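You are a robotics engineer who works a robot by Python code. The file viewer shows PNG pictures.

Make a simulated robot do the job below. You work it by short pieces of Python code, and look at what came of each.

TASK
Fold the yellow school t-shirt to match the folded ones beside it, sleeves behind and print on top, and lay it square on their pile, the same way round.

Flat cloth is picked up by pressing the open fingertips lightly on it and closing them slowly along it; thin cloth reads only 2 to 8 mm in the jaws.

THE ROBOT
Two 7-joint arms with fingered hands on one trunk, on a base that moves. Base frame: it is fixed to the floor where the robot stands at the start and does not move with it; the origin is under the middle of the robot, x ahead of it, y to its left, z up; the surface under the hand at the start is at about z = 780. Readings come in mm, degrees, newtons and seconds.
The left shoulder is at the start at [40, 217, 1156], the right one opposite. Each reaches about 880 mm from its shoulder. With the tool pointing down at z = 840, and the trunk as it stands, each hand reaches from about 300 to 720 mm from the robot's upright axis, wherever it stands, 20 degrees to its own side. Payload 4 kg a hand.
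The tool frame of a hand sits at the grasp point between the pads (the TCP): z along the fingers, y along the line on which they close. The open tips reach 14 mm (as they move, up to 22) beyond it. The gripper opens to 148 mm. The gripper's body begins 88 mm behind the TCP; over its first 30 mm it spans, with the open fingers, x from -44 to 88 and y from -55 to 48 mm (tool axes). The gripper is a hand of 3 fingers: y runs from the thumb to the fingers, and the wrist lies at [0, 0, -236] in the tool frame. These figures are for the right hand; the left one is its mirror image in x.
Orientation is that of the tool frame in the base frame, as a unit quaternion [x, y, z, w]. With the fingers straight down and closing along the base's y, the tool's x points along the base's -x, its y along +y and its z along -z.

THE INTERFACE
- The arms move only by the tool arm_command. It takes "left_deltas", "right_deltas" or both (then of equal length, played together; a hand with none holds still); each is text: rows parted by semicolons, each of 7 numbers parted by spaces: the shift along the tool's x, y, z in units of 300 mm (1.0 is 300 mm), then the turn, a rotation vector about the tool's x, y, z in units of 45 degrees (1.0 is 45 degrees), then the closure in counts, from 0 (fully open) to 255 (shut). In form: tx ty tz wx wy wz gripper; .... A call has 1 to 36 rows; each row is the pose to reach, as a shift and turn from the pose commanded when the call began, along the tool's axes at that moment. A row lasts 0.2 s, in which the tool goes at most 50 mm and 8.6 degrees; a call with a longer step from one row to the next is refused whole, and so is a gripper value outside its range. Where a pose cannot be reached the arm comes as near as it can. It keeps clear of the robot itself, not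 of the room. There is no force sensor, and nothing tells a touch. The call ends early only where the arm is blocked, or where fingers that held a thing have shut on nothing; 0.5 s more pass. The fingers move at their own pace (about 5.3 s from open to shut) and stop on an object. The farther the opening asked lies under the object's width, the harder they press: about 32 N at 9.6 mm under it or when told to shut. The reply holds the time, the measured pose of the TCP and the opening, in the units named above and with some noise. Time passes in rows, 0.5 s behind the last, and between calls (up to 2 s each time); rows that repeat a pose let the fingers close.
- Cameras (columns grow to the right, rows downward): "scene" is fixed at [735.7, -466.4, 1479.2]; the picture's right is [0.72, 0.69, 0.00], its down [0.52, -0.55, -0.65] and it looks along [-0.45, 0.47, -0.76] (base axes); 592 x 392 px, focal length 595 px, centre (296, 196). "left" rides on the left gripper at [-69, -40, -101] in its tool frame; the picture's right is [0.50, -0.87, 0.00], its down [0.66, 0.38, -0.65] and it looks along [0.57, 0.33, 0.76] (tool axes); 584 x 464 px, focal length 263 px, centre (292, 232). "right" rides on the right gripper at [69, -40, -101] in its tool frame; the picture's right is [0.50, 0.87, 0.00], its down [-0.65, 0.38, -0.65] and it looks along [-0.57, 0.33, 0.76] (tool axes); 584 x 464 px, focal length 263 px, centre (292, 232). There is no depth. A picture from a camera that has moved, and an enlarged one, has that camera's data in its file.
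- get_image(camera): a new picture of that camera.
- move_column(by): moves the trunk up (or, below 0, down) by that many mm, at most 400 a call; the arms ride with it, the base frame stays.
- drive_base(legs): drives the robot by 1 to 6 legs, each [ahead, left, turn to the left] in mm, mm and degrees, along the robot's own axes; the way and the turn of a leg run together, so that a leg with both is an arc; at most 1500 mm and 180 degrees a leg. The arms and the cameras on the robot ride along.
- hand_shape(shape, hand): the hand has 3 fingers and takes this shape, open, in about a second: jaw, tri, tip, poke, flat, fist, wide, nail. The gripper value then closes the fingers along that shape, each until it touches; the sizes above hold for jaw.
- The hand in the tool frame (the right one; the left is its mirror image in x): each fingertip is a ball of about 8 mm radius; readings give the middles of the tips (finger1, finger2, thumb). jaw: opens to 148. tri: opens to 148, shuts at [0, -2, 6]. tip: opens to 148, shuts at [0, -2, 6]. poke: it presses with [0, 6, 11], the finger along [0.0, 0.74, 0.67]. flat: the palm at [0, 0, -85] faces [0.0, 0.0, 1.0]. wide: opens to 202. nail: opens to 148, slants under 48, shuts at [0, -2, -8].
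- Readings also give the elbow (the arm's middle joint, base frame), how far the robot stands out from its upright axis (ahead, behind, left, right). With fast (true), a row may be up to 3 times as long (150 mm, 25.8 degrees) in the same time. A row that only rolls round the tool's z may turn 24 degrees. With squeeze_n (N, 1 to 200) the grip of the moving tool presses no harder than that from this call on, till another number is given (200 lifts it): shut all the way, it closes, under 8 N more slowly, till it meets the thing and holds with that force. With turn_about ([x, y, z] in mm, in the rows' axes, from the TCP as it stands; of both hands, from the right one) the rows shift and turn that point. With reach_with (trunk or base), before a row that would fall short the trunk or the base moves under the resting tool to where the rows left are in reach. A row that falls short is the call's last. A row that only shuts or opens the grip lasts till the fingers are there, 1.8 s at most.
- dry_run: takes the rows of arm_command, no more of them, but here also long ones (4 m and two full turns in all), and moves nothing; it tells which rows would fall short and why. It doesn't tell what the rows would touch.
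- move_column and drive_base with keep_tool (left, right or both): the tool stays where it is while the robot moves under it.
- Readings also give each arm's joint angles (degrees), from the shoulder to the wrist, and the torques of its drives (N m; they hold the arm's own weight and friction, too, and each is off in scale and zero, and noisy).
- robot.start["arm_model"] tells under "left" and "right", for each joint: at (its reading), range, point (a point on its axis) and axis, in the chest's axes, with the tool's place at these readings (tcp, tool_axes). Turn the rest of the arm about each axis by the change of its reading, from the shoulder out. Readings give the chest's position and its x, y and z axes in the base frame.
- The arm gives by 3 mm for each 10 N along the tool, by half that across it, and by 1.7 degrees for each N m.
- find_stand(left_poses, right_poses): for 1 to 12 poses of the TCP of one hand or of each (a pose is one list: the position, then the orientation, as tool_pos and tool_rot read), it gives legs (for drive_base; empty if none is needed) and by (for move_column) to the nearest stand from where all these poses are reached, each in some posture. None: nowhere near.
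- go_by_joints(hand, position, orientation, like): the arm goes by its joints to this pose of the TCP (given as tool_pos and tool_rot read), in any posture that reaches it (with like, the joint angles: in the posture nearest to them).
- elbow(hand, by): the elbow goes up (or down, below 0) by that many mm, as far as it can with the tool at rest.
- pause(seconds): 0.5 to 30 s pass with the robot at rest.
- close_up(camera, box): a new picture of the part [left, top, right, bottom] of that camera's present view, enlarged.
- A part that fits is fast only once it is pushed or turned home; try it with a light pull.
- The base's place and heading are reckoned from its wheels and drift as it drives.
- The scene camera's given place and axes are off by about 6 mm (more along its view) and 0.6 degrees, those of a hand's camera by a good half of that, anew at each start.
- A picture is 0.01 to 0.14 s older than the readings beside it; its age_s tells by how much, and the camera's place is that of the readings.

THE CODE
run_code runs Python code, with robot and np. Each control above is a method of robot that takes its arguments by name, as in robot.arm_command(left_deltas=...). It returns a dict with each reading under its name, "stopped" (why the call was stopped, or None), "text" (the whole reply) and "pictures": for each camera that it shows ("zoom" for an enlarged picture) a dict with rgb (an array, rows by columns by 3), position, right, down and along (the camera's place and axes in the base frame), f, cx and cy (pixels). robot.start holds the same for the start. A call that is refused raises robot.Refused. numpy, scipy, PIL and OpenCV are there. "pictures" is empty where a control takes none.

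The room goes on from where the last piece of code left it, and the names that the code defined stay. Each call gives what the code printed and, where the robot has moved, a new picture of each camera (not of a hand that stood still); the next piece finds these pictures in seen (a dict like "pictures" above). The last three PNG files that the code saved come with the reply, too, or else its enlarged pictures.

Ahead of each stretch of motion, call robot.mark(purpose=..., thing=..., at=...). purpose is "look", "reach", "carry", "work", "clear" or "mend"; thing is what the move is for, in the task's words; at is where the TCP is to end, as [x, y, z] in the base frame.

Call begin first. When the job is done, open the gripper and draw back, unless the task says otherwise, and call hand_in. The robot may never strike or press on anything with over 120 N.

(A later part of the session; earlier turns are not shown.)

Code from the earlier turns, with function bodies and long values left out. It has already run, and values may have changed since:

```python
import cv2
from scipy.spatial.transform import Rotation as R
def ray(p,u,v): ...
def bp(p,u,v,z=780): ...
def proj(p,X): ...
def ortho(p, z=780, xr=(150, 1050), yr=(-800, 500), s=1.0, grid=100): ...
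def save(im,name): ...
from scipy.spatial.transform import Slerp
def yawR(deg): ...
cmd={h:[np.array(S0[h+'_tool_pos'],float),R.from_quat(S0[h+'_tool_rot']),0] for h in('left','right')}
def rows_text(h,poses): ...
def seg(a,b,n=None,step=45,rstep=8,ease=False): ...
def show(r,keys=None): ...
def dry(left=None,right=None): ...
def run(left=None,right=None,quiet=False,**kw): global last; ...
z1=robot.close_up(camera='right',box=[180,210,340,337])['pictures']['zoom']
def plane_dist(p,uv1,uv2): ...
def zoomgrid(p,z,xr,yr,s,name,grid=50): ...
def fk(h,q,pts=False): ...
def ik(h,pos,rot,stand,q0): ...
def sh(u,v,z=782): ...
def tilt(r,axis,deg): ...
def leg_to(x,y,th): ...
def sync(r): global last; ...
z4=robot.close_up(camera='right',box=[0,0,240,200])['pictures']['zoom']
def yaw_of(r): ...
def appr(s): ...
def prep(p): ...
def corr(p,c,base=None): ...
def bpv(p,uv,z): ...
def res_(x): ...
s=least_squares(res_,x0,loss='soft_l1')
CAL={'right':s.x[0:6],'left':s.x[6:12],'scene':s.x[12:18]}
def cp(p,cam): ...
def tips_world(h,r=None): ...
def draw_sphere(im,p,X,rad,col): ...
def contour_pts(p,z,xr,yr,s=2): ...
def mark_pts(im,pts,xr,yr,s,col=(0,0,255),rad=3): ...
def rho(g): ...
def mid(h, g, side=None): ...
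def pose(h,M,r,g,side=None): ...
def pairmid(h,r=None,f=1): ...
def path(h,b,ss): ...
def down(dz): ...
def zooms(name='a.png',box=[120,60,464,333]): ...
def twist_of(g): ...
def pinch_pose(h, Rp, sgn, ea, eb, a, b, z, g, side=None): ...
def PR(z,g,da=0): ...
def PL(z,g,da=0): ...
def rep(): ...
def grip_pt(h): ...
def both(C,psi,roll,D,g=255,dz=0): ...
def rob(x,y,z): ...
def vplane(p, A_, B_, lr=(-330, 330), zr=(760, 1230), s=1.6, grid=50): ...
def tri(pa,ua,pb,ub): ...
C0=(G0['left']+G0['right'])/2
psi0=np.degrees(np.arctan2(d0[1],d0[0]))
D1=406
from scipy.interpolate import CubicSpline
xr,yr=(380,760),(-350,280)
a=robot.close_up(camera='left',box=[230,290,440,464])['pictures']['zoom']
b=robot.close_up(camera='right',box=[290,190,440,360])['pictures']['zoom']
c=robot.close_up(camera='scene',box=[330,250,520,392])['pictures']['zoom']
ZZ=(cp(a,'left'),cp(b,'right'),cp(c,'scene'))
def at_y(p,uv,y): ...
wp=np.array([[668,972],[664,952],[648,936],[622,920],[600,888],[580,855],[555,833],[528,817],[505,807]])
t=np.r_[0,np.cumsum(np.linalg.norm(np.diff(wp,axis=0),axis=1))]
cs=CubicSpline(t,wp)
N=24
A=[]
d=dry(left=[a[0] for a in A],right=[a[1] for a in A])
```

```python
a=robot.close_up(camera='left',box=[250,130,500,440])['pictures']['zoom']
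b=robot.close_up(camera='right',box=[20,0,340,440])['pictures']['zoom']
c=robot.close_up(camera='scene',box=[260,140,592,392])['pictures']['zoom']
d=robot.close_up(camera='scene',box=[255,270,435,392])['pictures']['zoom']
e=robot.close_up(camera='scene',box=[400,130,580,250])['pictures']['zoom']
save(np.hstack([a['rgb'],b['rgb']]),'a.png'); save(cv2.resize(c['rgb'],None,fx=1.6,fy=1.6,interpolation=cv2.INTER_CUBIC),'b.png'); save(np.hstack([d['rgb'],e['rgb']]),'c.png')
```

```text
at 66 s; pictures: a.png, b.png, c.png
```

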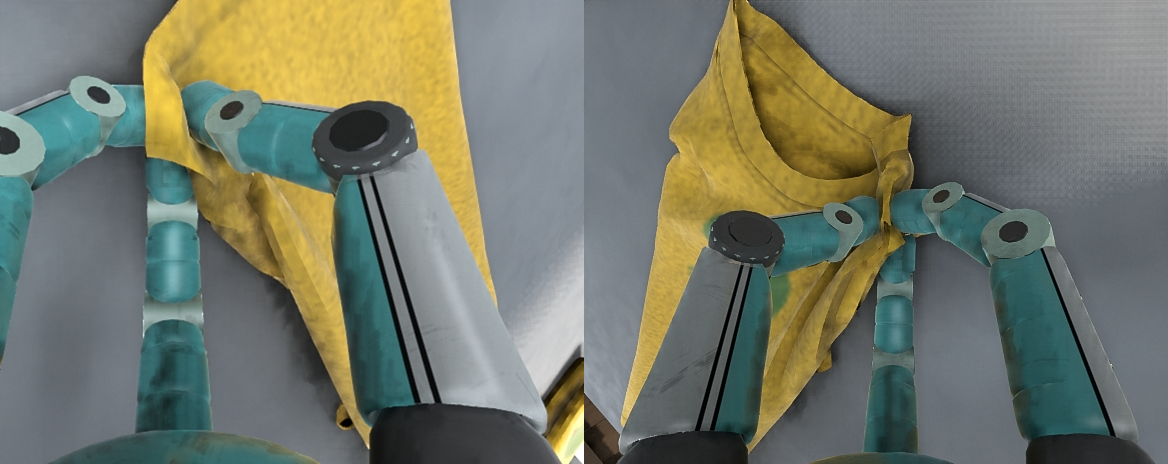

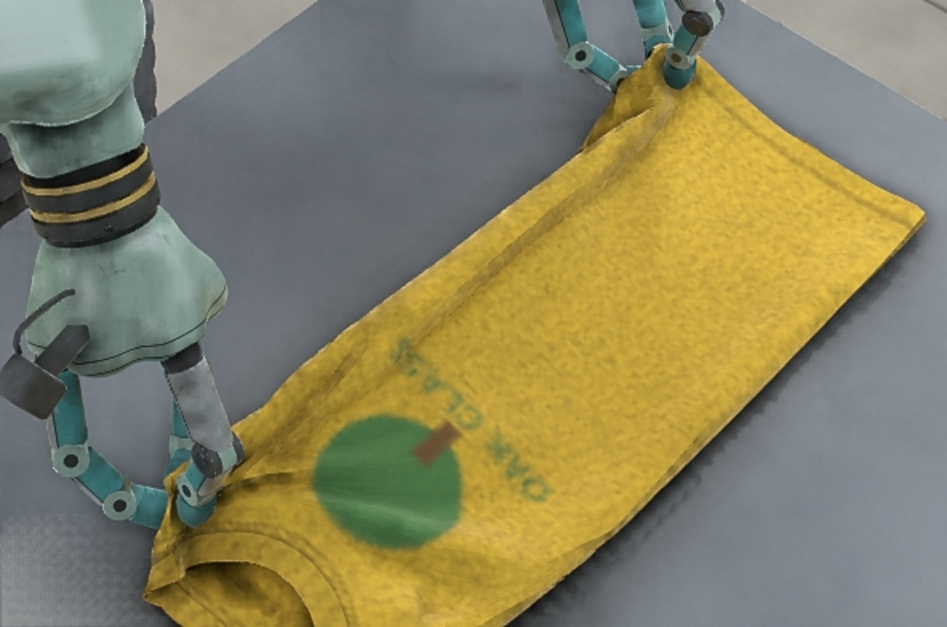

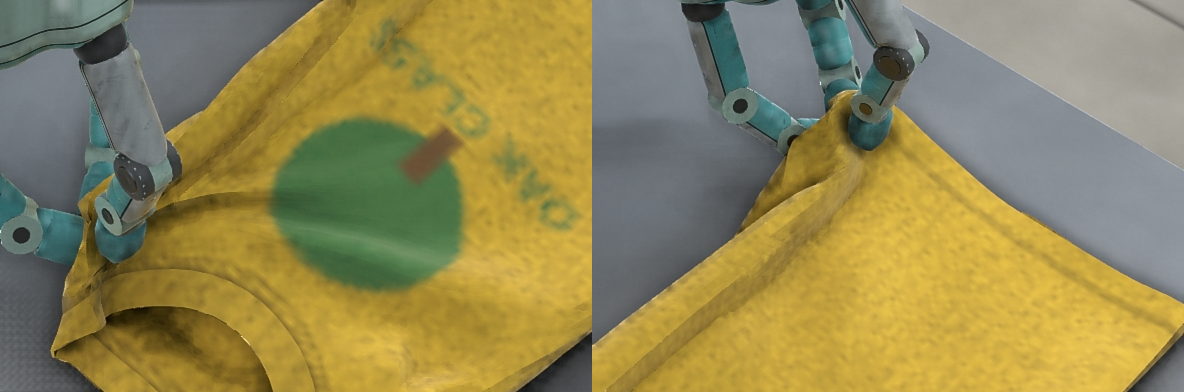

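```python
Cy=C0[1]; ps=-92.8
A=[both([501,Cy,803],ps,38,D1),both([497,Cy,801],ps,38,D1-1),both([494,Cy,800],ps,38,D1-2)]
for i,g in enumerate([246,237,228,219,210,201,192,186]):
    A.append(both([494,Cy,800+0.6*(i+1)],ps,38,D1-2,g))
for x_,z_ in[(488,805),(478,806),(466,808),(453,812),(441,822),(432,840),(430,865),(434,890),(442,912),(450,925)]:
    A.append(both([x_,Cy,z_],ps,38-max(0,z_-812)*0.1,D1-2,186))
d=dry(left=[a[0] for a in A],right=[a[1] for a in A])
```

```text
left hand would fall short: row 15 (row 15: joint 3, 5 at its end (1 is at the shoulder); short by 8.0 mm and 1.0 degrees; another posture of the arm reaches the last pose; with reach_with the robot looks for a place from which the rows are in reach)
left fingertips at the last pose, as now bent (base frame): [[456.0, 171.0, 925.0], [456.0, 156.0, 924.0], [469.0, 164.0, 929.0]]
right fingertips at the last pose, as now bent (base frame): [[438.0, -249.0, 926.0], [434.0, -234.0, 923.0], [451.0, -240.0, 929.0]]
at 66 s; pictures: scene
```

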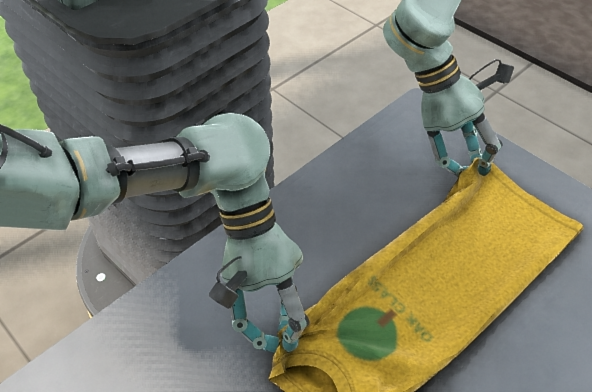

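```python
A=[both([501,Cy,803],ps,37,D1),both([497,Cy,801],ps,36,D1-1),both([494,Cy,800],ps,36,D1-2)]
for i,g in enumerate([246,237,228,219,210,201,192,186]):
    A.append(both([494,Cy,800+0.6*(i+1)],ps,36,D1-2,g))
for x_,z_,ro in[(489,805,35),(481,805,33),(472,805.5,31),(463,806,29),(455,808,27),(450,812,26)]:
    A.append(both([x_,Cy,z_],ps,ro,D1-2,186))
d=dry(left=[a[0] for a in A],right=[a[1] for a in A])
if 'every row' in d['text']:
    robot.mark(purpose='clear',thing='yellow t-shirt',at=A[-1][1][0].round().tolist())
    r=run(left=[a[0] for a in A],right=[a[1] for a in A]); show(r,['tips']); rep()
    P9={k:cp(robot.get_image(camera=k)['pictures'][k],k) for k in('left','right','scene')}
    c=robot.close_up(camera='scene',box=[230,140,592,392])['pictures']['zoom']
    save(cv2.resize(c['rgb'],None,fx=1.6,fy=1.6,interpolation=cv2.INTER_CUBIC),'a.png')
    save(ortho(P9['scene'],795,xr,yr,1.6,50),'b.png')
```

```text
every row is in reach
left fingertips at the last pose, as now bent (base frame): [[456.0, 171.0, 812.0], [456.0, 156.0, 811.0], [470.0, 164.0, 816.0]]
right fingertips at the last pose, as now bent (base frame): [[438.0, -249.0, 813.0], [434.0, -234.0, 810.0], [451.0, -240.0, 816.0]]
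time_s 70.8
left_tool_pos [458.2, 164.1, 815.4]
left_tool_rot [-0.687, 0.698, -0.114, 0.167]
left_gripper_width 39.9
left_joint angles [91.5, 39.1, -116.9, 117.1, -150.3, 81.5, 66.3]
right_tool_pos [439.2, -238.5, 814.8]
right_tool_rot [-0.667, 0.719, -0.187, 0.057]
right_gripper_width 39.5
right_joint angles [89.6, 36.0, -114.1, 116.8, -151.4, 94.0, 64.8]
chest position [-47.9, -30.9, 1155.8]
left_fingertips [[-23.3, 14.4, 6.4], [24.6, 14.5, 6.4], [-0.2, -28.4, 6.6]]
right_fingertips [[24.5, 14.1, 5.9], [-24.1, 14.7, 6.4], [0.0, -27.2, 6.1]]
left cmd [458.3  163.81 815.67] meas [458.2, 164.1, 815.4] 
 [[447.44 188.22 805.71]
 [447.33 140.46 802.01]
 [486.93 163.91 820.39]]
right cmd [ 438.81 -238.64  815.69] meas [439.2, -238.5, 814.8] 
 [[ 425.39 -263.09  808.59]
 [ 430.04 -215.51  799.78]
 [ 466.73 -240.77  818.55]]
at 71 s; pictures: scene, right, left, a.png, b.png
```

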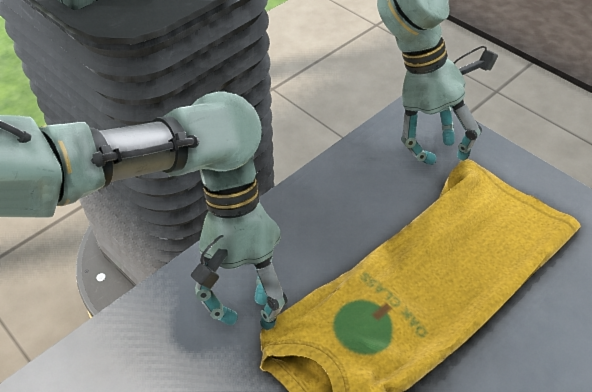

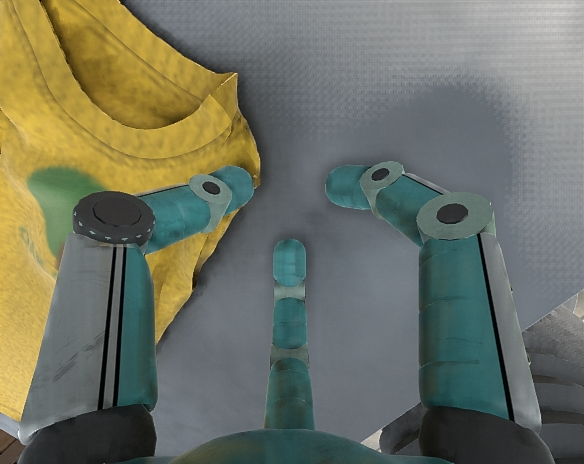

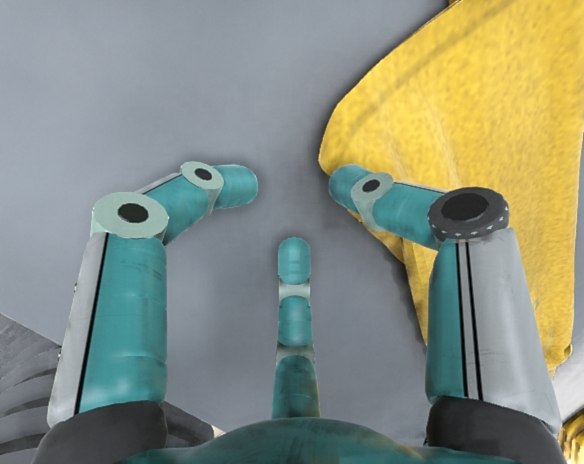

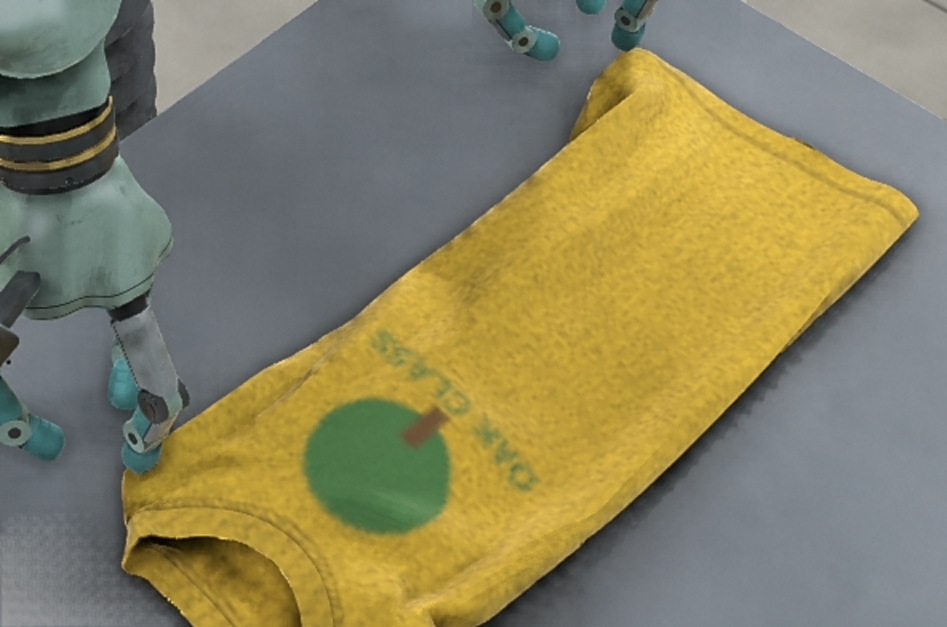

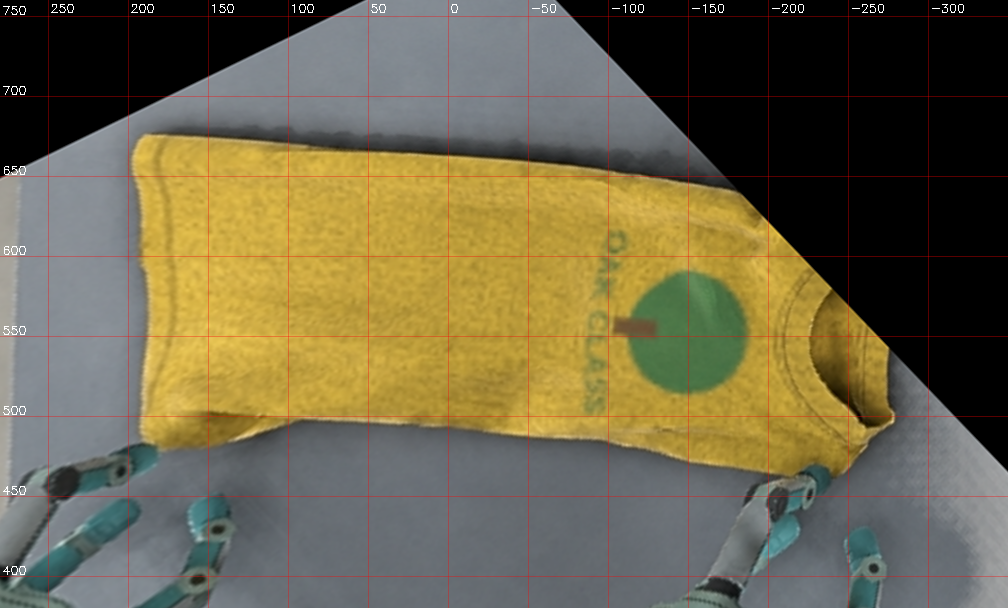

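```python
a=robot.close_up(camera='left',box=[300,100,584,400])['pictures']['zoom']
b=robot.close_up(camera='right',box=[0,60,300,420])['pictures']['zoom']
save(np.hstack([a['rgb'],b['rgb']]),'a.png')
pz1=corr(z1,CAL['right'],s.x[19:22]); pz4=corr(z4,CAL['right'])
for zz in(816,):
    save(np.hstack([ortho(pz1,zz,(600,900),(-900,-560),2,50),ortho(pz4,zz,(600,900),(-900,-560),2,50)]),'b.png')
```

```text
at 71 s; pictures: a.png, b.png
```

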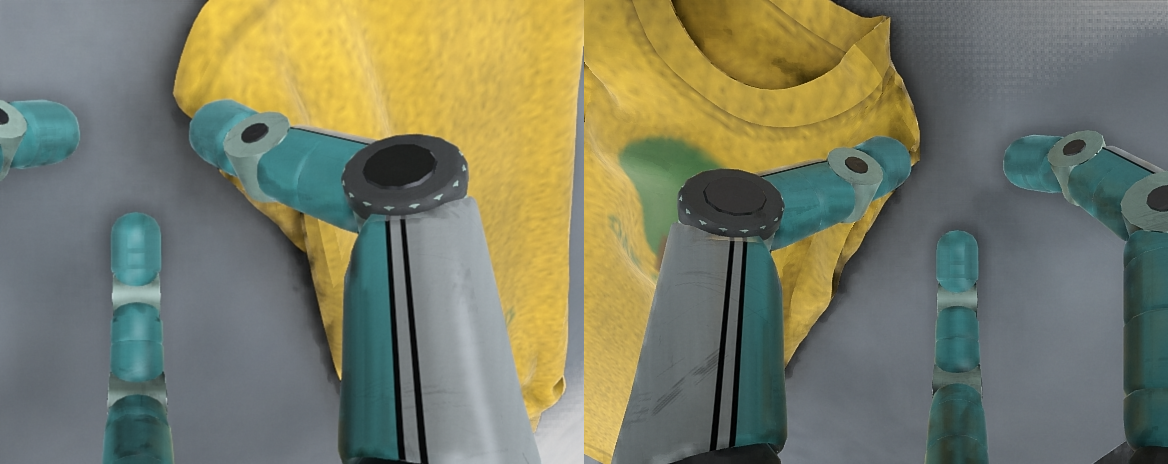

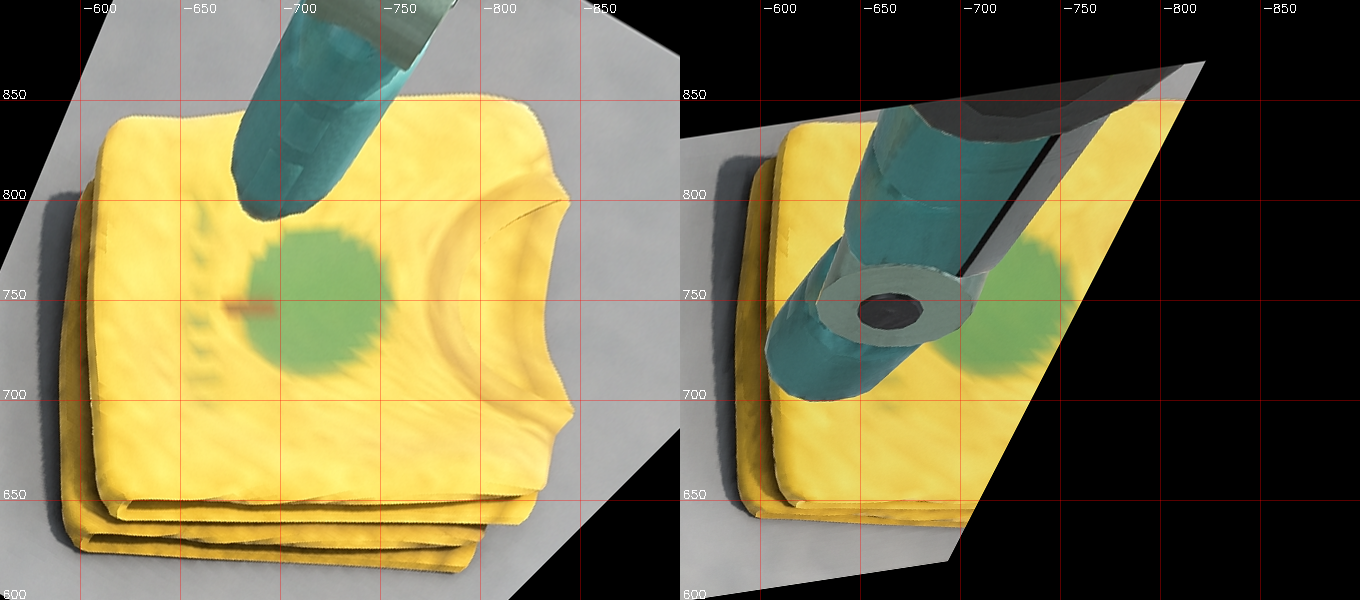

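```python
for h in cmd: cmd[h][2]=186
tL=[np.array([500,120,900.]),tilt(yawR(10),[0,1,0],-20),130]
tR=[np.array([425,-140,870.]),tilt(yawR(10),[0,1,0],-20),130]
def arc(h,b,n,lift=0.6):
    a=cmd[h]; sl=Slerp([0,1],R.concatenate([a[1],b[1]])); out=[]
    for i in range(1,n+1):
        u=i/n; s_=0.5*u+0.5*(0.5-0.5*np.cos(np.pi*u)); sz=1-(1-s_)**2.2; sx=s_**1.3
        out.append([a[0]+(b[0]-a[0])*np.array([sx,sx,sz]),sl(sx),a[2]+(b[2]-a[2])*s_])
    return out
L=arc('left',tL,17); Rr=arc('right',tR,17)
d=dry(left=L,right=Rr)
if 'every row' in d['text']:
    robot.mark(purpose='reach',thing='yellow t-shirt',at=[520,-40,800])
    r=run(left=L,right=Rr)
    P10={k:cp(robot.get_image(camera=k)['pictures'][k],k) for k in('left','right','scene')}
```

```text
every row is in reach
left fingertips at the last pose, as now bent (base frame): [[522.0, 138.0, 902.0], [478.0, 130.0, 885.0], [507.0, 93.0, 896.0]]
right fingertips at the last pose, as now bent (base frame): [[403.0, -130.0, 855.0], [448.0, -122.0, 871.0], [432.0, -167.0, 865.0]]
time_s 74.7
left_tool_pos [500.4, 120.6, 899.7]
left_tool_rot [-0.088, 0.981, -0.016, 0.171]
left_gripper_width 71.8
left_joint angles [110.9, 29.5, -126.8, 108.1, -120.0, 65.2, -14.6]
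right_tool_pos [425.6, -140.1, 869.1]
right_tool_rot [-0.085, 0.981, -0.015, 0.171]
right_gripper_width 71.8
right_joint angles [79.8, 31.6, -89.8, 120.9, -155.3, 109.1, 133.8]
chest position [-47.6, -31.0, 1155.5]
at 75 s; pictures: scene, right, left
```

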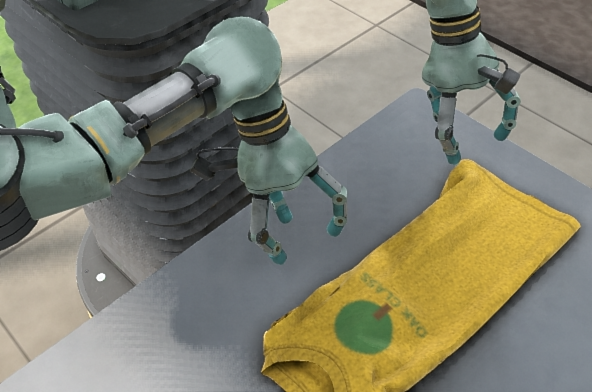

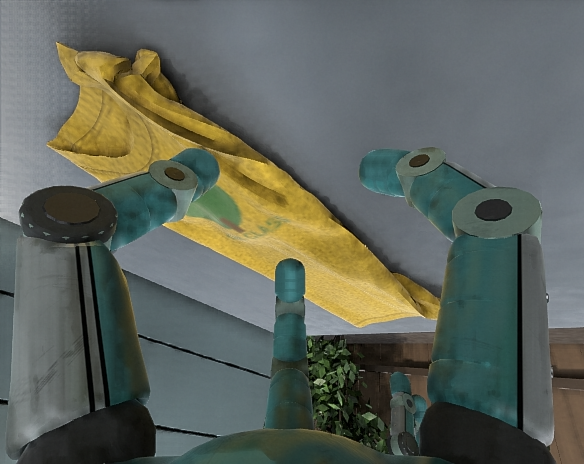

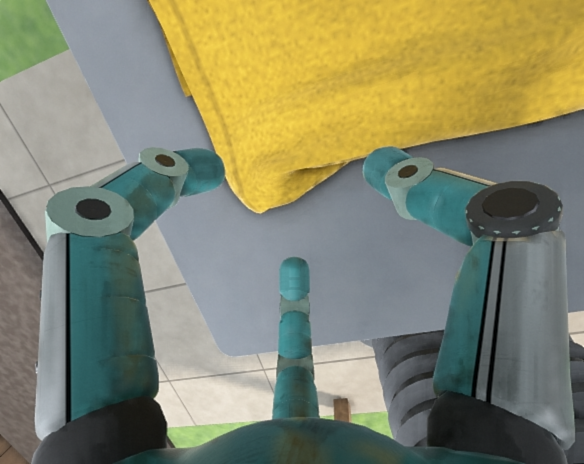

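```python
a=robot.close_up(camera='right',box=[30,20,250,195])['pictures']['zoom']
b=robot.close_up(camera='right',box=[210,130,450,320])['pictures']['zoom']
def upright(im,ang,k=1.6):
    h_,w_=im.shape[:2]; M=cv2.getRotationMatrix2D((w_/2,h_/2),ang,k); M[:,2]+=[(1150-w_)/2,(700-h_)/2]
    return cv2.warpAffine(im,M,(1150,700),flags=cv2.INTER_CUBIC)
save(upright(a['rgb'],180+38),'a.png'); save(upright(b['rgb'],180+38),'b.png')
save(ortho(P10['scene'],800,xr,yr,1.6,50),'c.png')
```

```text
at 75 s; pictures: a.png, b.png, c.png
```

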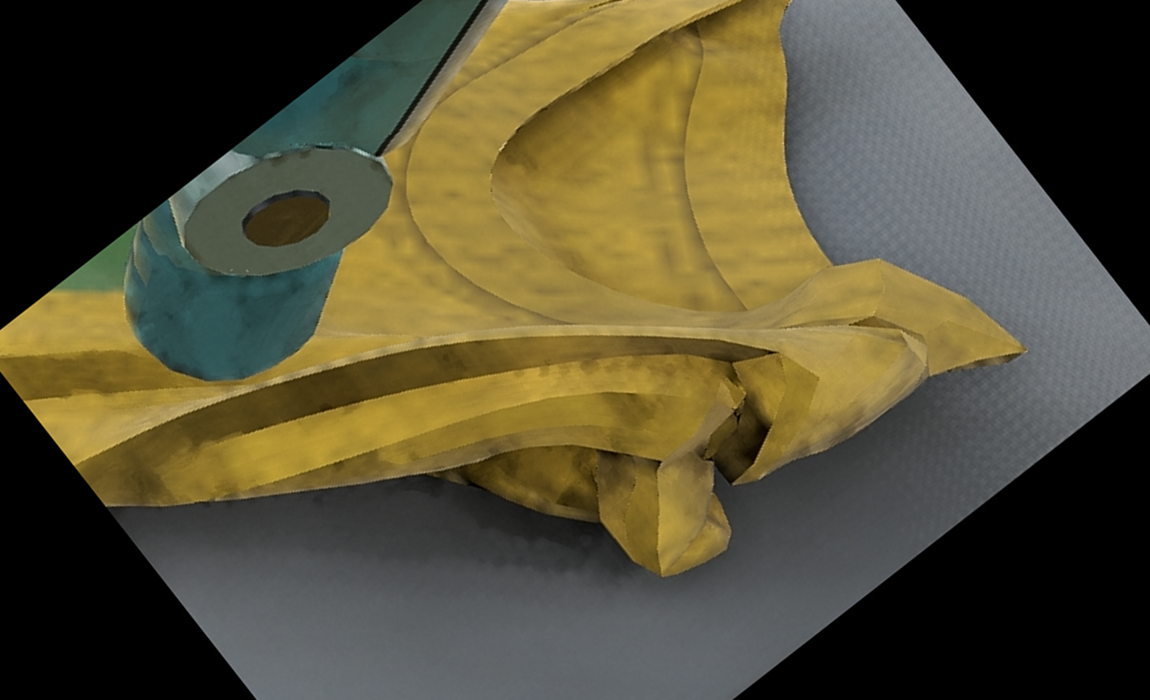

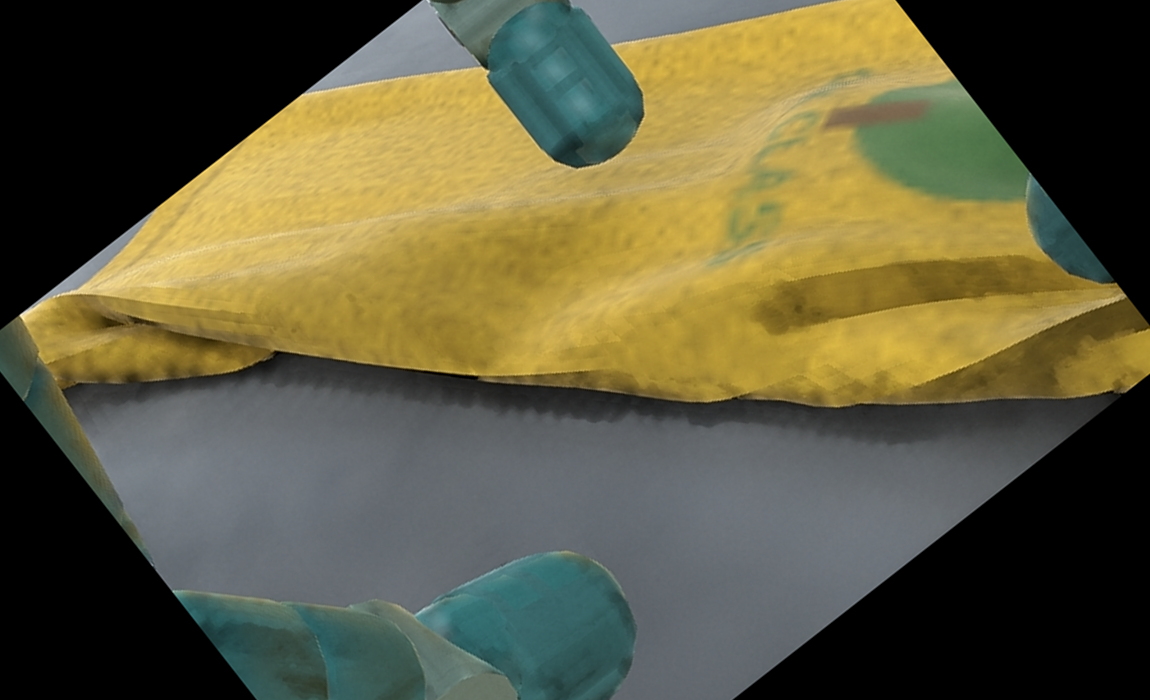

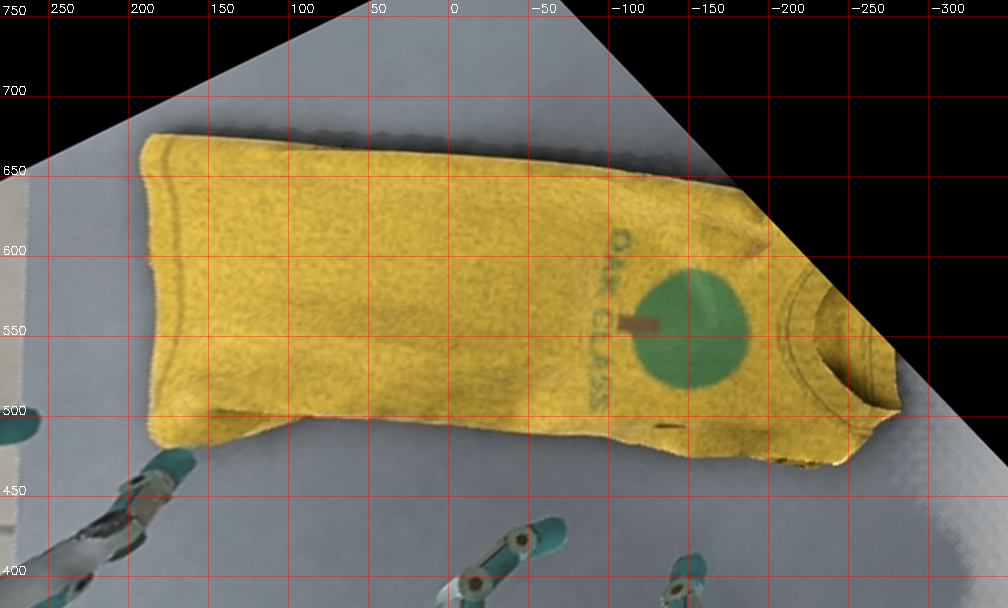

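```python
def heightmap(ps,xr,yr,zs=np.arange(782,836,1.0),s=1.0,win=21):
    best=None; sc_=[]
    for z in zs:
        gs=[];ms=[]
        for p in ps:
            im=ortho(p,z,xr,yr,s,0).astype(np.float32)
            m=((im[...,0]-im[...,2]>40)&(im[...,0]>60)&(im[...,0]>im[...,1])).astype(np.float32)
            g=np.log(im[...,0]+im[...,1]+10); g=cv2.GaussianBlur(g,(0,0),1.3*s)-cv2.GaussianBlur(g,(0,0),4*s)
            m=cv2.erode(m,np.ones((5,5)))
            gs.append(g*m); ms.append(m)
        tot=0;cnt=0
        B=lambda a: cv2.GaussianBlur(a,(0,0),win*s/3)
        for i in range(len(ps)):
            for j in range(i+1,len(ps)):
                m=ms[i]*ms[j]; w=B(m)
                ncc=B(gs[i]*gs[j])/np.sqrt(B(gs[i]**2*m)*B(gs[j]**2*m)+1e-12)
                tot=tot+ncc*(w>0.5)*w; cnt=cnt+(w>0.5)*w
        sc_.append(tot/np.sqrt(np.maximum(cnt,1)))
    sc_=np.array(sc_); return zs[sc_.argmax(0)],sc_.max(0)
def showH(H,Cf,xr,yr,k=1.6,lo=782,hi=835,th=0.35):
    im=cv2.applyColorMap(np.clip((H-lo)/(hi-lo)*255,0,255).astype(np.uint8),cv2.COLORMAP_JET)[...,::-1].copy(); im[Cf<th]=0
    im=cv2.resize(im,None,fx=k,fy=k,interpolation=cv2.INTER_NEAREST)
    for x in range(int(np.ceil(xr[0]/25)*25),xr[1],25):
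        for y in range(int(np.ceil(yr[0]/25)*25),yr[1],25):
            i,j=min(int(xr[1]-x),H.shape[0]-1),min(int(yr[1]-y),H.shape[1]-1)
            if Cf[i,j]>=th: cv2.putText(im,str(int(H[i,j]-782)),(int(j*k)-6,int(i*k)+4),0,.38,(0,0,0),1)
    for x in range(int(np.ceil(xr[0]/50)*50),xr[1],50): cv2.putText(im,str(x),(2,int((xr[1]-x)*k)),0,.4,(255,255,255),1)
    for y in range(int(np.ceil(yr[0]/50)*50),yr[1],50): cv2.putText(im,str(y),(int((yr[1]-y)*k),12),0,.4,(255,255,255),1)
    return im
xr2,yr2=(430,720),(-320,230)
# table corner as check of scene vs. hand frames
for k,pp,uv in(('scene',P10['scene'],(416,88)),('left',P10['left'],(222,356))): print(k,bp(pp,*uv,782))
H,Cf=heightmap([P10['scene'],P10['left'],P10['right'],P9['left'],P9['right']],xr2,yr2)
save(showH(H,Cf,xr2,yr2,2),'a.png')
save(np.vstack([ortho(P10[k],800,xr2,yr2,1.8,50) for k in('left','right')]),'b.png')
```

```text
scene [314.16 287.91 782.  ]
left [316.18 293.98 782.  ]
at 75 s; pictures: a.png, b.png
```

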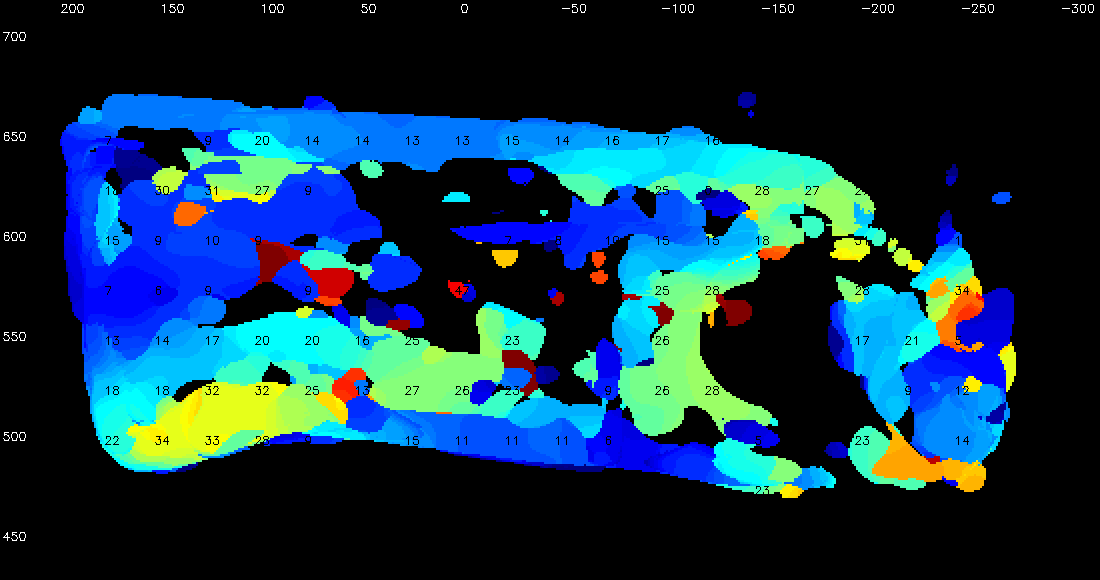

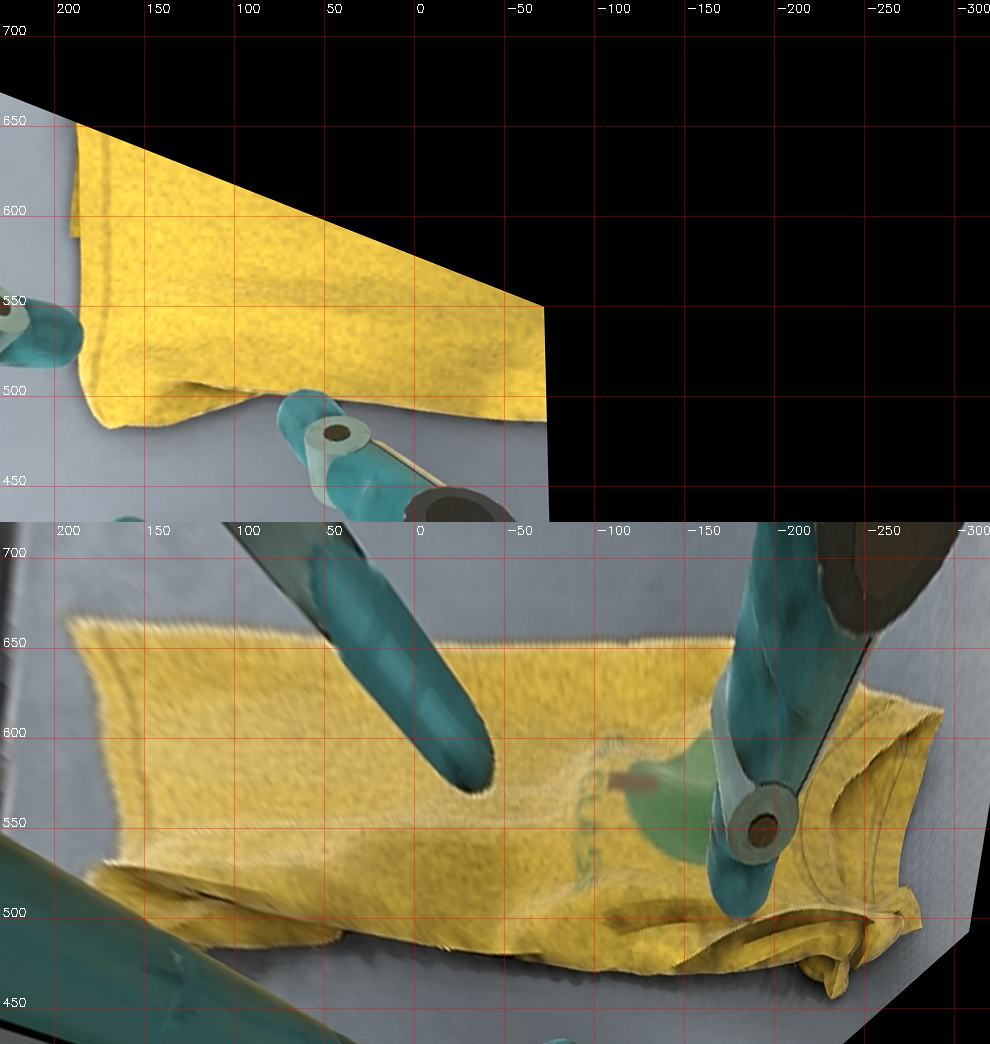

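```python
zr=cp(robot.close_up(camera='right',box=[45,30,245,189])['pictures']['zoom'],'right')
zs_=cp(robot.close_up(camera='scene',box=[245,275,375,361])['pictures']['zoom'],'scene')
zh=cp(robot.close_up(camera='scene',box=[410,145,510,211])['pictures']['zoom'],'scene')
zl=cp(robot.close_up(camera='left',box=[190,90,380,241])['pictures']['zoom'],'left')
def gridim(p,k=2):
    im=cv2.resize(p['rgb'],None,fx=k,fy=k,interpolation=cv2.INTER_CUBIC); ov=im.copy()
    for u in range(0,p['rgb'].shape[1],50):
        cv2.line(ov,(u*k,0),(u*k,im.shape[0]),(255,0,0),1); cv2.putText(im,str(u),(u*k+2,12),0,.45,(255,255,255),1)
    for v in range(0,p['rgb'].shape[0],50):
        cv2.line(ov,(0,v*k),(im.shape[1],v*k),(255,0,0),1); cv2.putText(im,str(v),(2,v*k-2),0,.45,(255,255,255),1)
    return cv2.addWeighted(ov,.25,im,.75,0)
save(gridim(zr),'a.png'); save(gridim(zs_),'b.png'); save(np.vstack([gridim(zh,1)[:,:584],gridim(zl,1)]),'c.png')
```

```text
at 75 s; pictures: a.png, b.png, c.png
```

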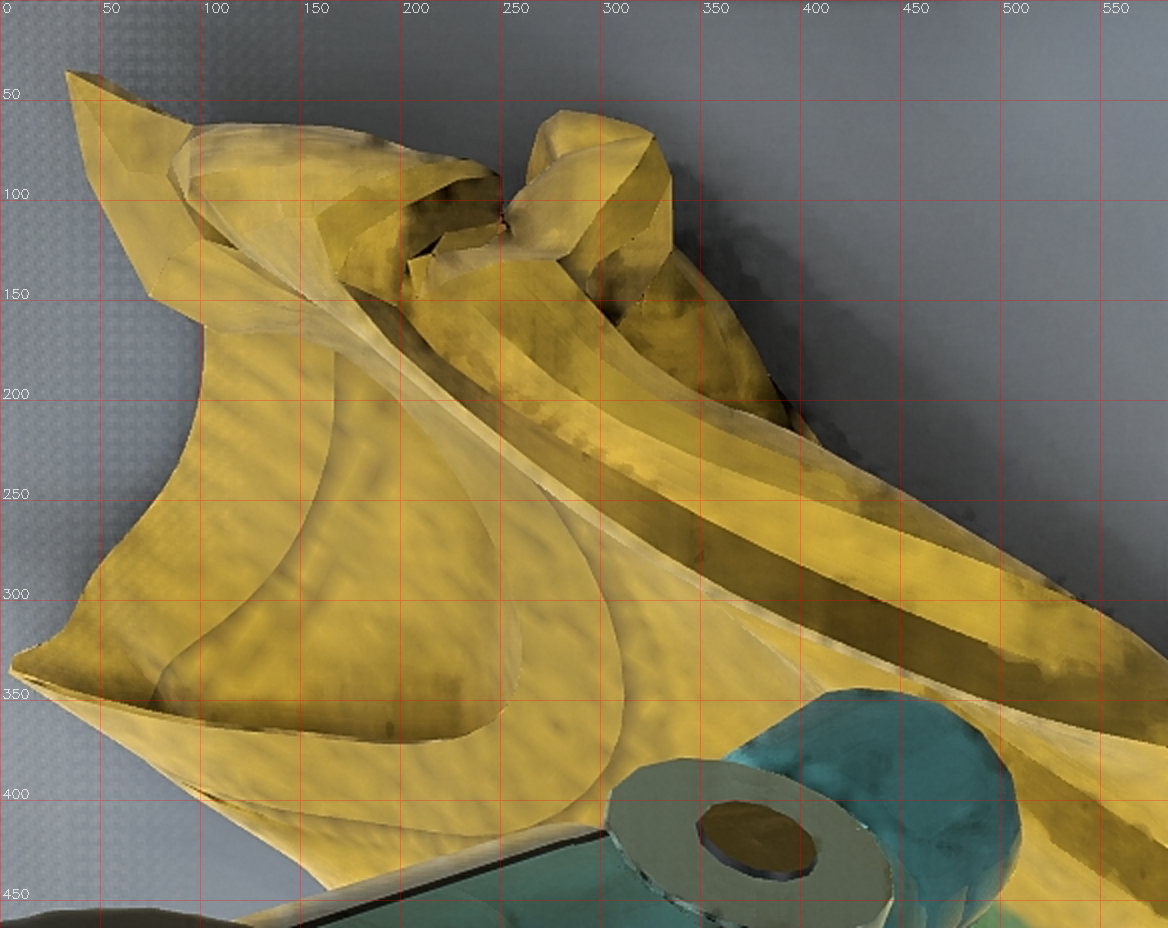

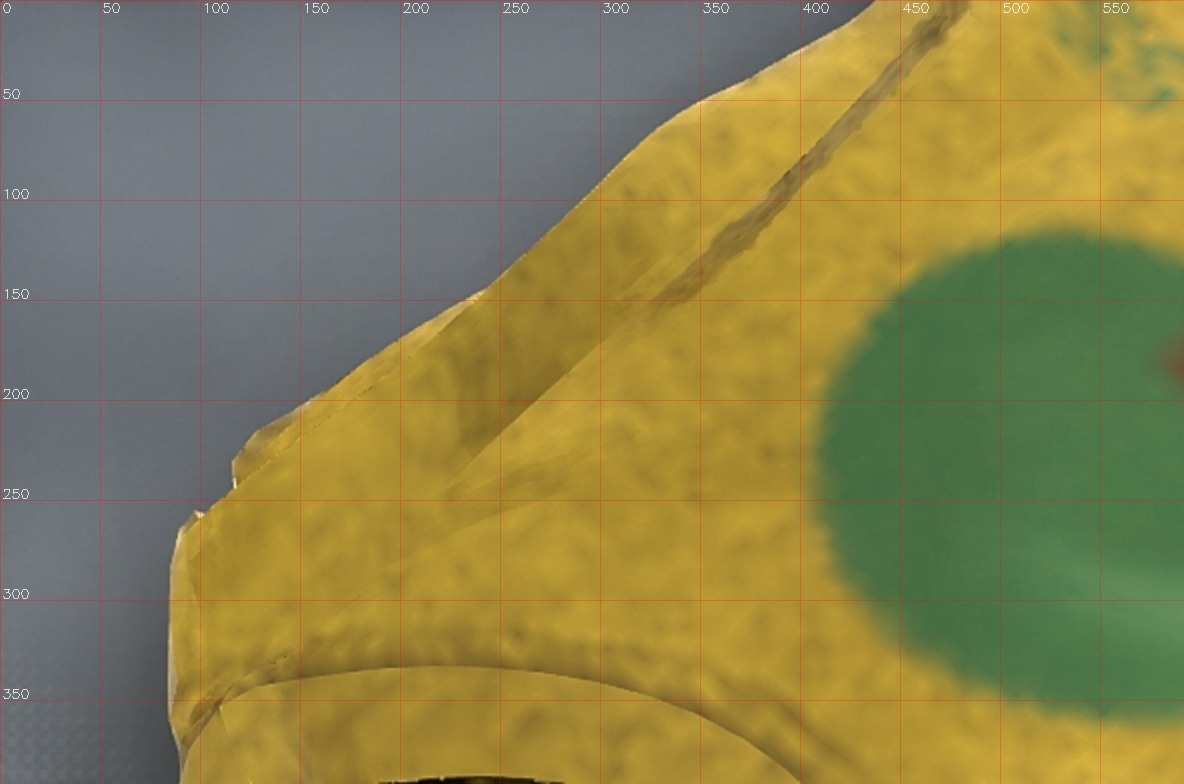

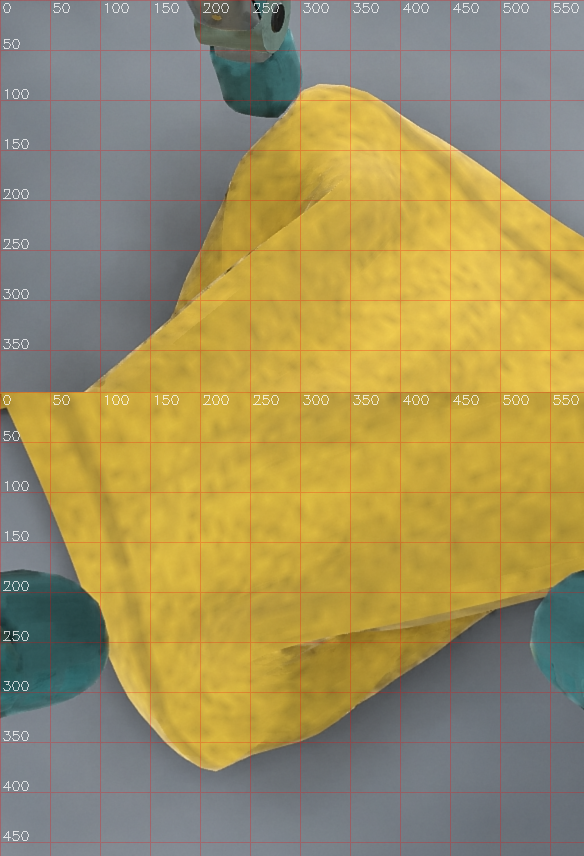

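```python
def curve_tri(pa,pts,pb,poly):
    poly=np.array(poly,float); dense=np.vstack([np.linspace(poly[i],poly[i+1],40) for i in range(len(poly)-1)])
    for u in pts:
        res=[tri(pa,u,pb,v) for v in dense]; k=int(np.argmin([e for _,e in res])); print(u,res[k][0],round(res[k][1],1),dense[k])
print('fin'); curve_tri(zr,[(120,125),(170,160),(230,205),(300,258),(380,305),(500,355)],zs_,[(88,350),(86,290),(97,262),(125,240),(180,195),(240,148),(290,100),(340,56),(430,5)])
print('2nd lobe'); curve_tri(zr,[(210,135),(250,190),(350,245),(450,300)],zs_,[(116,240),(117,228),(130,214),(180,182),(240,146),(290,100),(340,56)])
print('3rd lobe'); curve_tri(zr,[(278,132),(330,190),(420,222),(520,290)],zs_,[(116,240),(117,228),(130,214),(180,182),(240,146),(290,100),(340,56)])
print('table-level'); 
for uv in[(280,56),(325,68),(335,122),(390,195)]: print(uv,bp(zr,*uv,787),bp(zr,*uv,795))
print('collar tip',tri(zr,(33,36),P10['scene'],(261,368)))
print('hem thumb dent',tri(zl,(283,260),zh,(332,188)))
print('lobe entering',tri(zl,(492,220),zh,(172,318)))
curve_tri(zl,[(215,378),(300,348),(130,300),(400,285)],zh,[(172,318),(205,230),(240,160),(290,100),(320,85),(370,93),(420,130),(500,185)])
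print('hem corner flap',bp(P10['left'],190,96,787))
```

```text
fin
(120, 125) [ 482.1  -256.26  817.59] 0.0 [ 86.1  293.08]
(170, 160) [ 479.09 -246.12  820.38] 0.1 [104.9  255.79]
(230, 205) [ 480.   -234.8   820.61] 0.1 [137.69 229.62]
(300, 258) [ 481.06 -220.65  820.97] 0.1 [177.18 197.31]
(380, 305) [ 481.6  -204.08  819.03] 0.1 [221.54 162.46]
(500, 355) [ 479.55 -178.35  812.91] 0.1 [279.74 109.85]
2nd lobe
(210, 135) [ 474.69 -240.88  814.51] 4.4 [116. 240.]
(250, 190) [ 474.67 -232.64  819.09] 0.0 [129.33 214.72]
(350, 245) [ 475.95 -214.45  814.76] 0.1 [180. 182.]
(450, 300) [ 477.91 -193.32  809.32] 0.1 [238.46 146.92]
3rd lobe
(278, 132) [ 471.59 -235.25  804.88] 0.0 [116.1  238.77]
(330, 190) [ 471.9  -222.48  809.18] 0.1 [149.23 201.69]
(420, 222) [ 471.44 -206.41  801.58] 0.1 [189.23 176.46]
(520, 290) [ 473.6  -181.93  797.83] 0.2 [255.38 131.85]
table-level
(280, 56) [ 471.21 -244.27  787.  ] [ 464.25 -241.39  795.  ]
(325, 68) [ 466.36 -235.94  787.  ] [ 459.65 -233.49  795.  ]
(335, 122) [ 476.5  -231.32  787.  ] [ 469.27 -229.11  795.  ]
(390, 195) [ 484.23 -216.21  787.  ] [ 476.61 -214.77  795.  ]
collar tip (array([ 497.82, -280.78,  798.74]), np.float64(4.844536300143494))
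hem thumb dent (array([510.87, 135.58, 818.05]), np.float64(0.6161820562465606))
lobe entering (array([501.93,  83.75, 804.28]), np.float64(0.13778939074426105))
(215, 378) [485.31 166.01 811.19] 0.0 [306.92  91.54]
(300, 348) [476.93 149.76 769.74] 0.0 [213.08 213.85]
(130, 300) [511.52 184.19 801.33] 0.3 [422.05 131.41]
(400, 285) [504.69 105.97 865.65] 0.0 [283.59 107.69]
hem corner flap [591.43 193.05 787.  ]
at 75 s; pictures: none, as the robot has not moved
```

```python
ps=-93.0
def Rside(roll,psi=ps): return R.from_euler('z',psi,degrees=True)*R.from_euler('x',roll,degrees=True)*yawR(180)
def lip(M,roll,g,psi=ps):
    r_=Rside(roll,psi); q=max(rho(g),10.5); return [np.array(M,float)-r_.apply([0,-q/4,6]),r_,g]
def tips_of(P_):
    q=max(rho(P_[2]),10.5); return (P_[0]+P_[1].apply([[.866*q,.5*q,6],[-.866*q,.5*q,6],[0,-q,6]])).round()
MLh=np.array([492,154,807.5]); MRh=np.array([485,-219,810.]); g0=158
for P_ in(lip(MLh,35,g0),lip(MLh,35,255),lip(MRh,18,g0),lip(MRh,18,255)): print(tips_of(P_).tolist())
def above(P_,d): return [P_[0]-P_[1].apply([0,0,d]),P_[1],P_[2]]
L=seg(cmd['left'],above(lip(MLh,35,g0),30),n=16,ease=True); Rr=seg(cmd['right'],above(lip(MRh,18,g0),30),n=16,ease=True)
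print(min(tips_of(p)[:,2].min() for p in L),min(tips_of(p)[:,2].min() for p in Rr))
d=dry(left=L,right=Rr)
if 'every row' in d['text']:
    robot.mark(purpose='mend',thing='yellow t-shirt',at=lip(MRh,18,g0)[0].round().tolist())
    r=run(left=L,right=Rr)
    z=zooms(box=[120,40,464,313])
```

```text
[[468.0, 124.0, 792.0], [472.0, 186.0, 792.0], [514.0, 153.0, 823.0]]
[[485.0, 145.0, 803.0], [486.0, 163.0, 803.0], [498.0, 154.0, 812.0]]
[[458.0, -249.0, 802.0], [461.0, -187.0, 802.0], [511.0, -220.0, 818.0]]
[[477.0, -228.0, 808.0], [478.0, -210.0, 808.0], [492.0, -219.0, 812.0]]
817.0 830.0
left hand would fall short: row 16 (row 16: joint 5 at its end (1 is at the shoulder); short by 3.0 mm and 2.0 degrees; another posture of the arm reaches the last pose; with reach_with the robot looks for a place from which the rows are in reach)
left fingertips at the last pose, as now bent (base frame): [[452.0, 194.0, 814.0], [448.0, 118.0, 814.0], [504.0, 154.0, 852.0]]
right fingertips at the last pose, as now bent (base frame): [[445.0, -255.0, 828.0], [449.0, -179.0, 828.0], [510.0, -220.0, 848.0]]
at 75 s; pictures: scene
```

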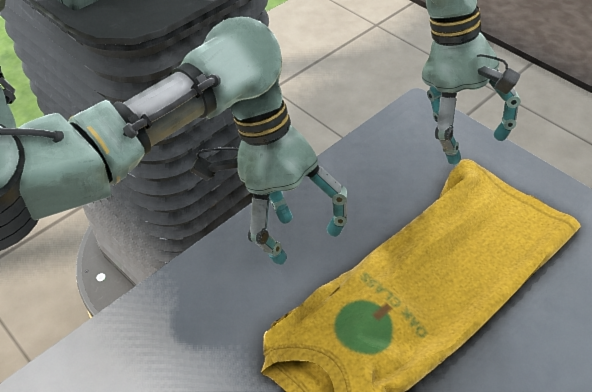

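```python
roL,roR=28,18
MLh=np.array([493,154,806.5])
L=seg(cmd['left'],above(lip(MLh,roL,g0),28),n=16,ease=True); Rr=seg(cmd['right'],above(lip(MRh,roR,g0),28),n=16,ease=True)
d=dry(left=L,right=Rr)
if 'every row' in d['text']:
    robot.mark(purpose='mend',thing='yellow t-shirt',at=lip(MRh,roR,g0)[0].round().tolist())
    r=run(left=L,right=Rr)
    z={h:cp(robot.close_up(camera=h,box=[120,40,464,313])['pictures']['zoom'],h) for h in('left','right')}
    ims=[]
    for h,M,ro in(('left',MLh,roL),('right',MRh,roR)):
        im=z[h]['rgb'].copy()
        for X in tips_of(lip(M,ro,g0)): draw_sphere(im,z[h],X,8,(255,255,255))
        for X in tips_of(lip(M,ro,255)): draw_sphere(im,z[h],X,8,(255,0,0))
        ims.append(im)
    save(np.hstack(ims),'a.png')
```

```text
every row is in reach
left fingertips at the last pose, as now bent (base frame): [[455.0, 194.0, 817.0], [451.0, 118.0, 817.0], [511.0, 153.0, 848.0]]
right fingertips at the last pose, as now bent (base frame): [[446.0, -255.0, 826.0], [450.0, -179.0, 826.0], [510.0, -220.0, 847.0]]
time_s 78.4
left_tool_pos [469.0, 155.3, 832.0]
left_tool_rot [-0.667, 0.704, -0.175, 0.168]
left_gripper_width 55.9
left_joint angles [89.6, 42.7, -113.1, 119.6, -154.8, 78.5, 65.9]
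right_tool_pos [466.6, -217.5, 838.9]
right_tool_rot [-0.681, 0.716, -0.112, 0.107]
right_gripper_width 55.5
right_joint angles [88.8, 39.4, -106.1, 111.8, -140.2, 84.3, 57.0]
chest position [-47.8, -31.1, 1156.6]
at 78 s; pictures: scene, right, left, a.png
```

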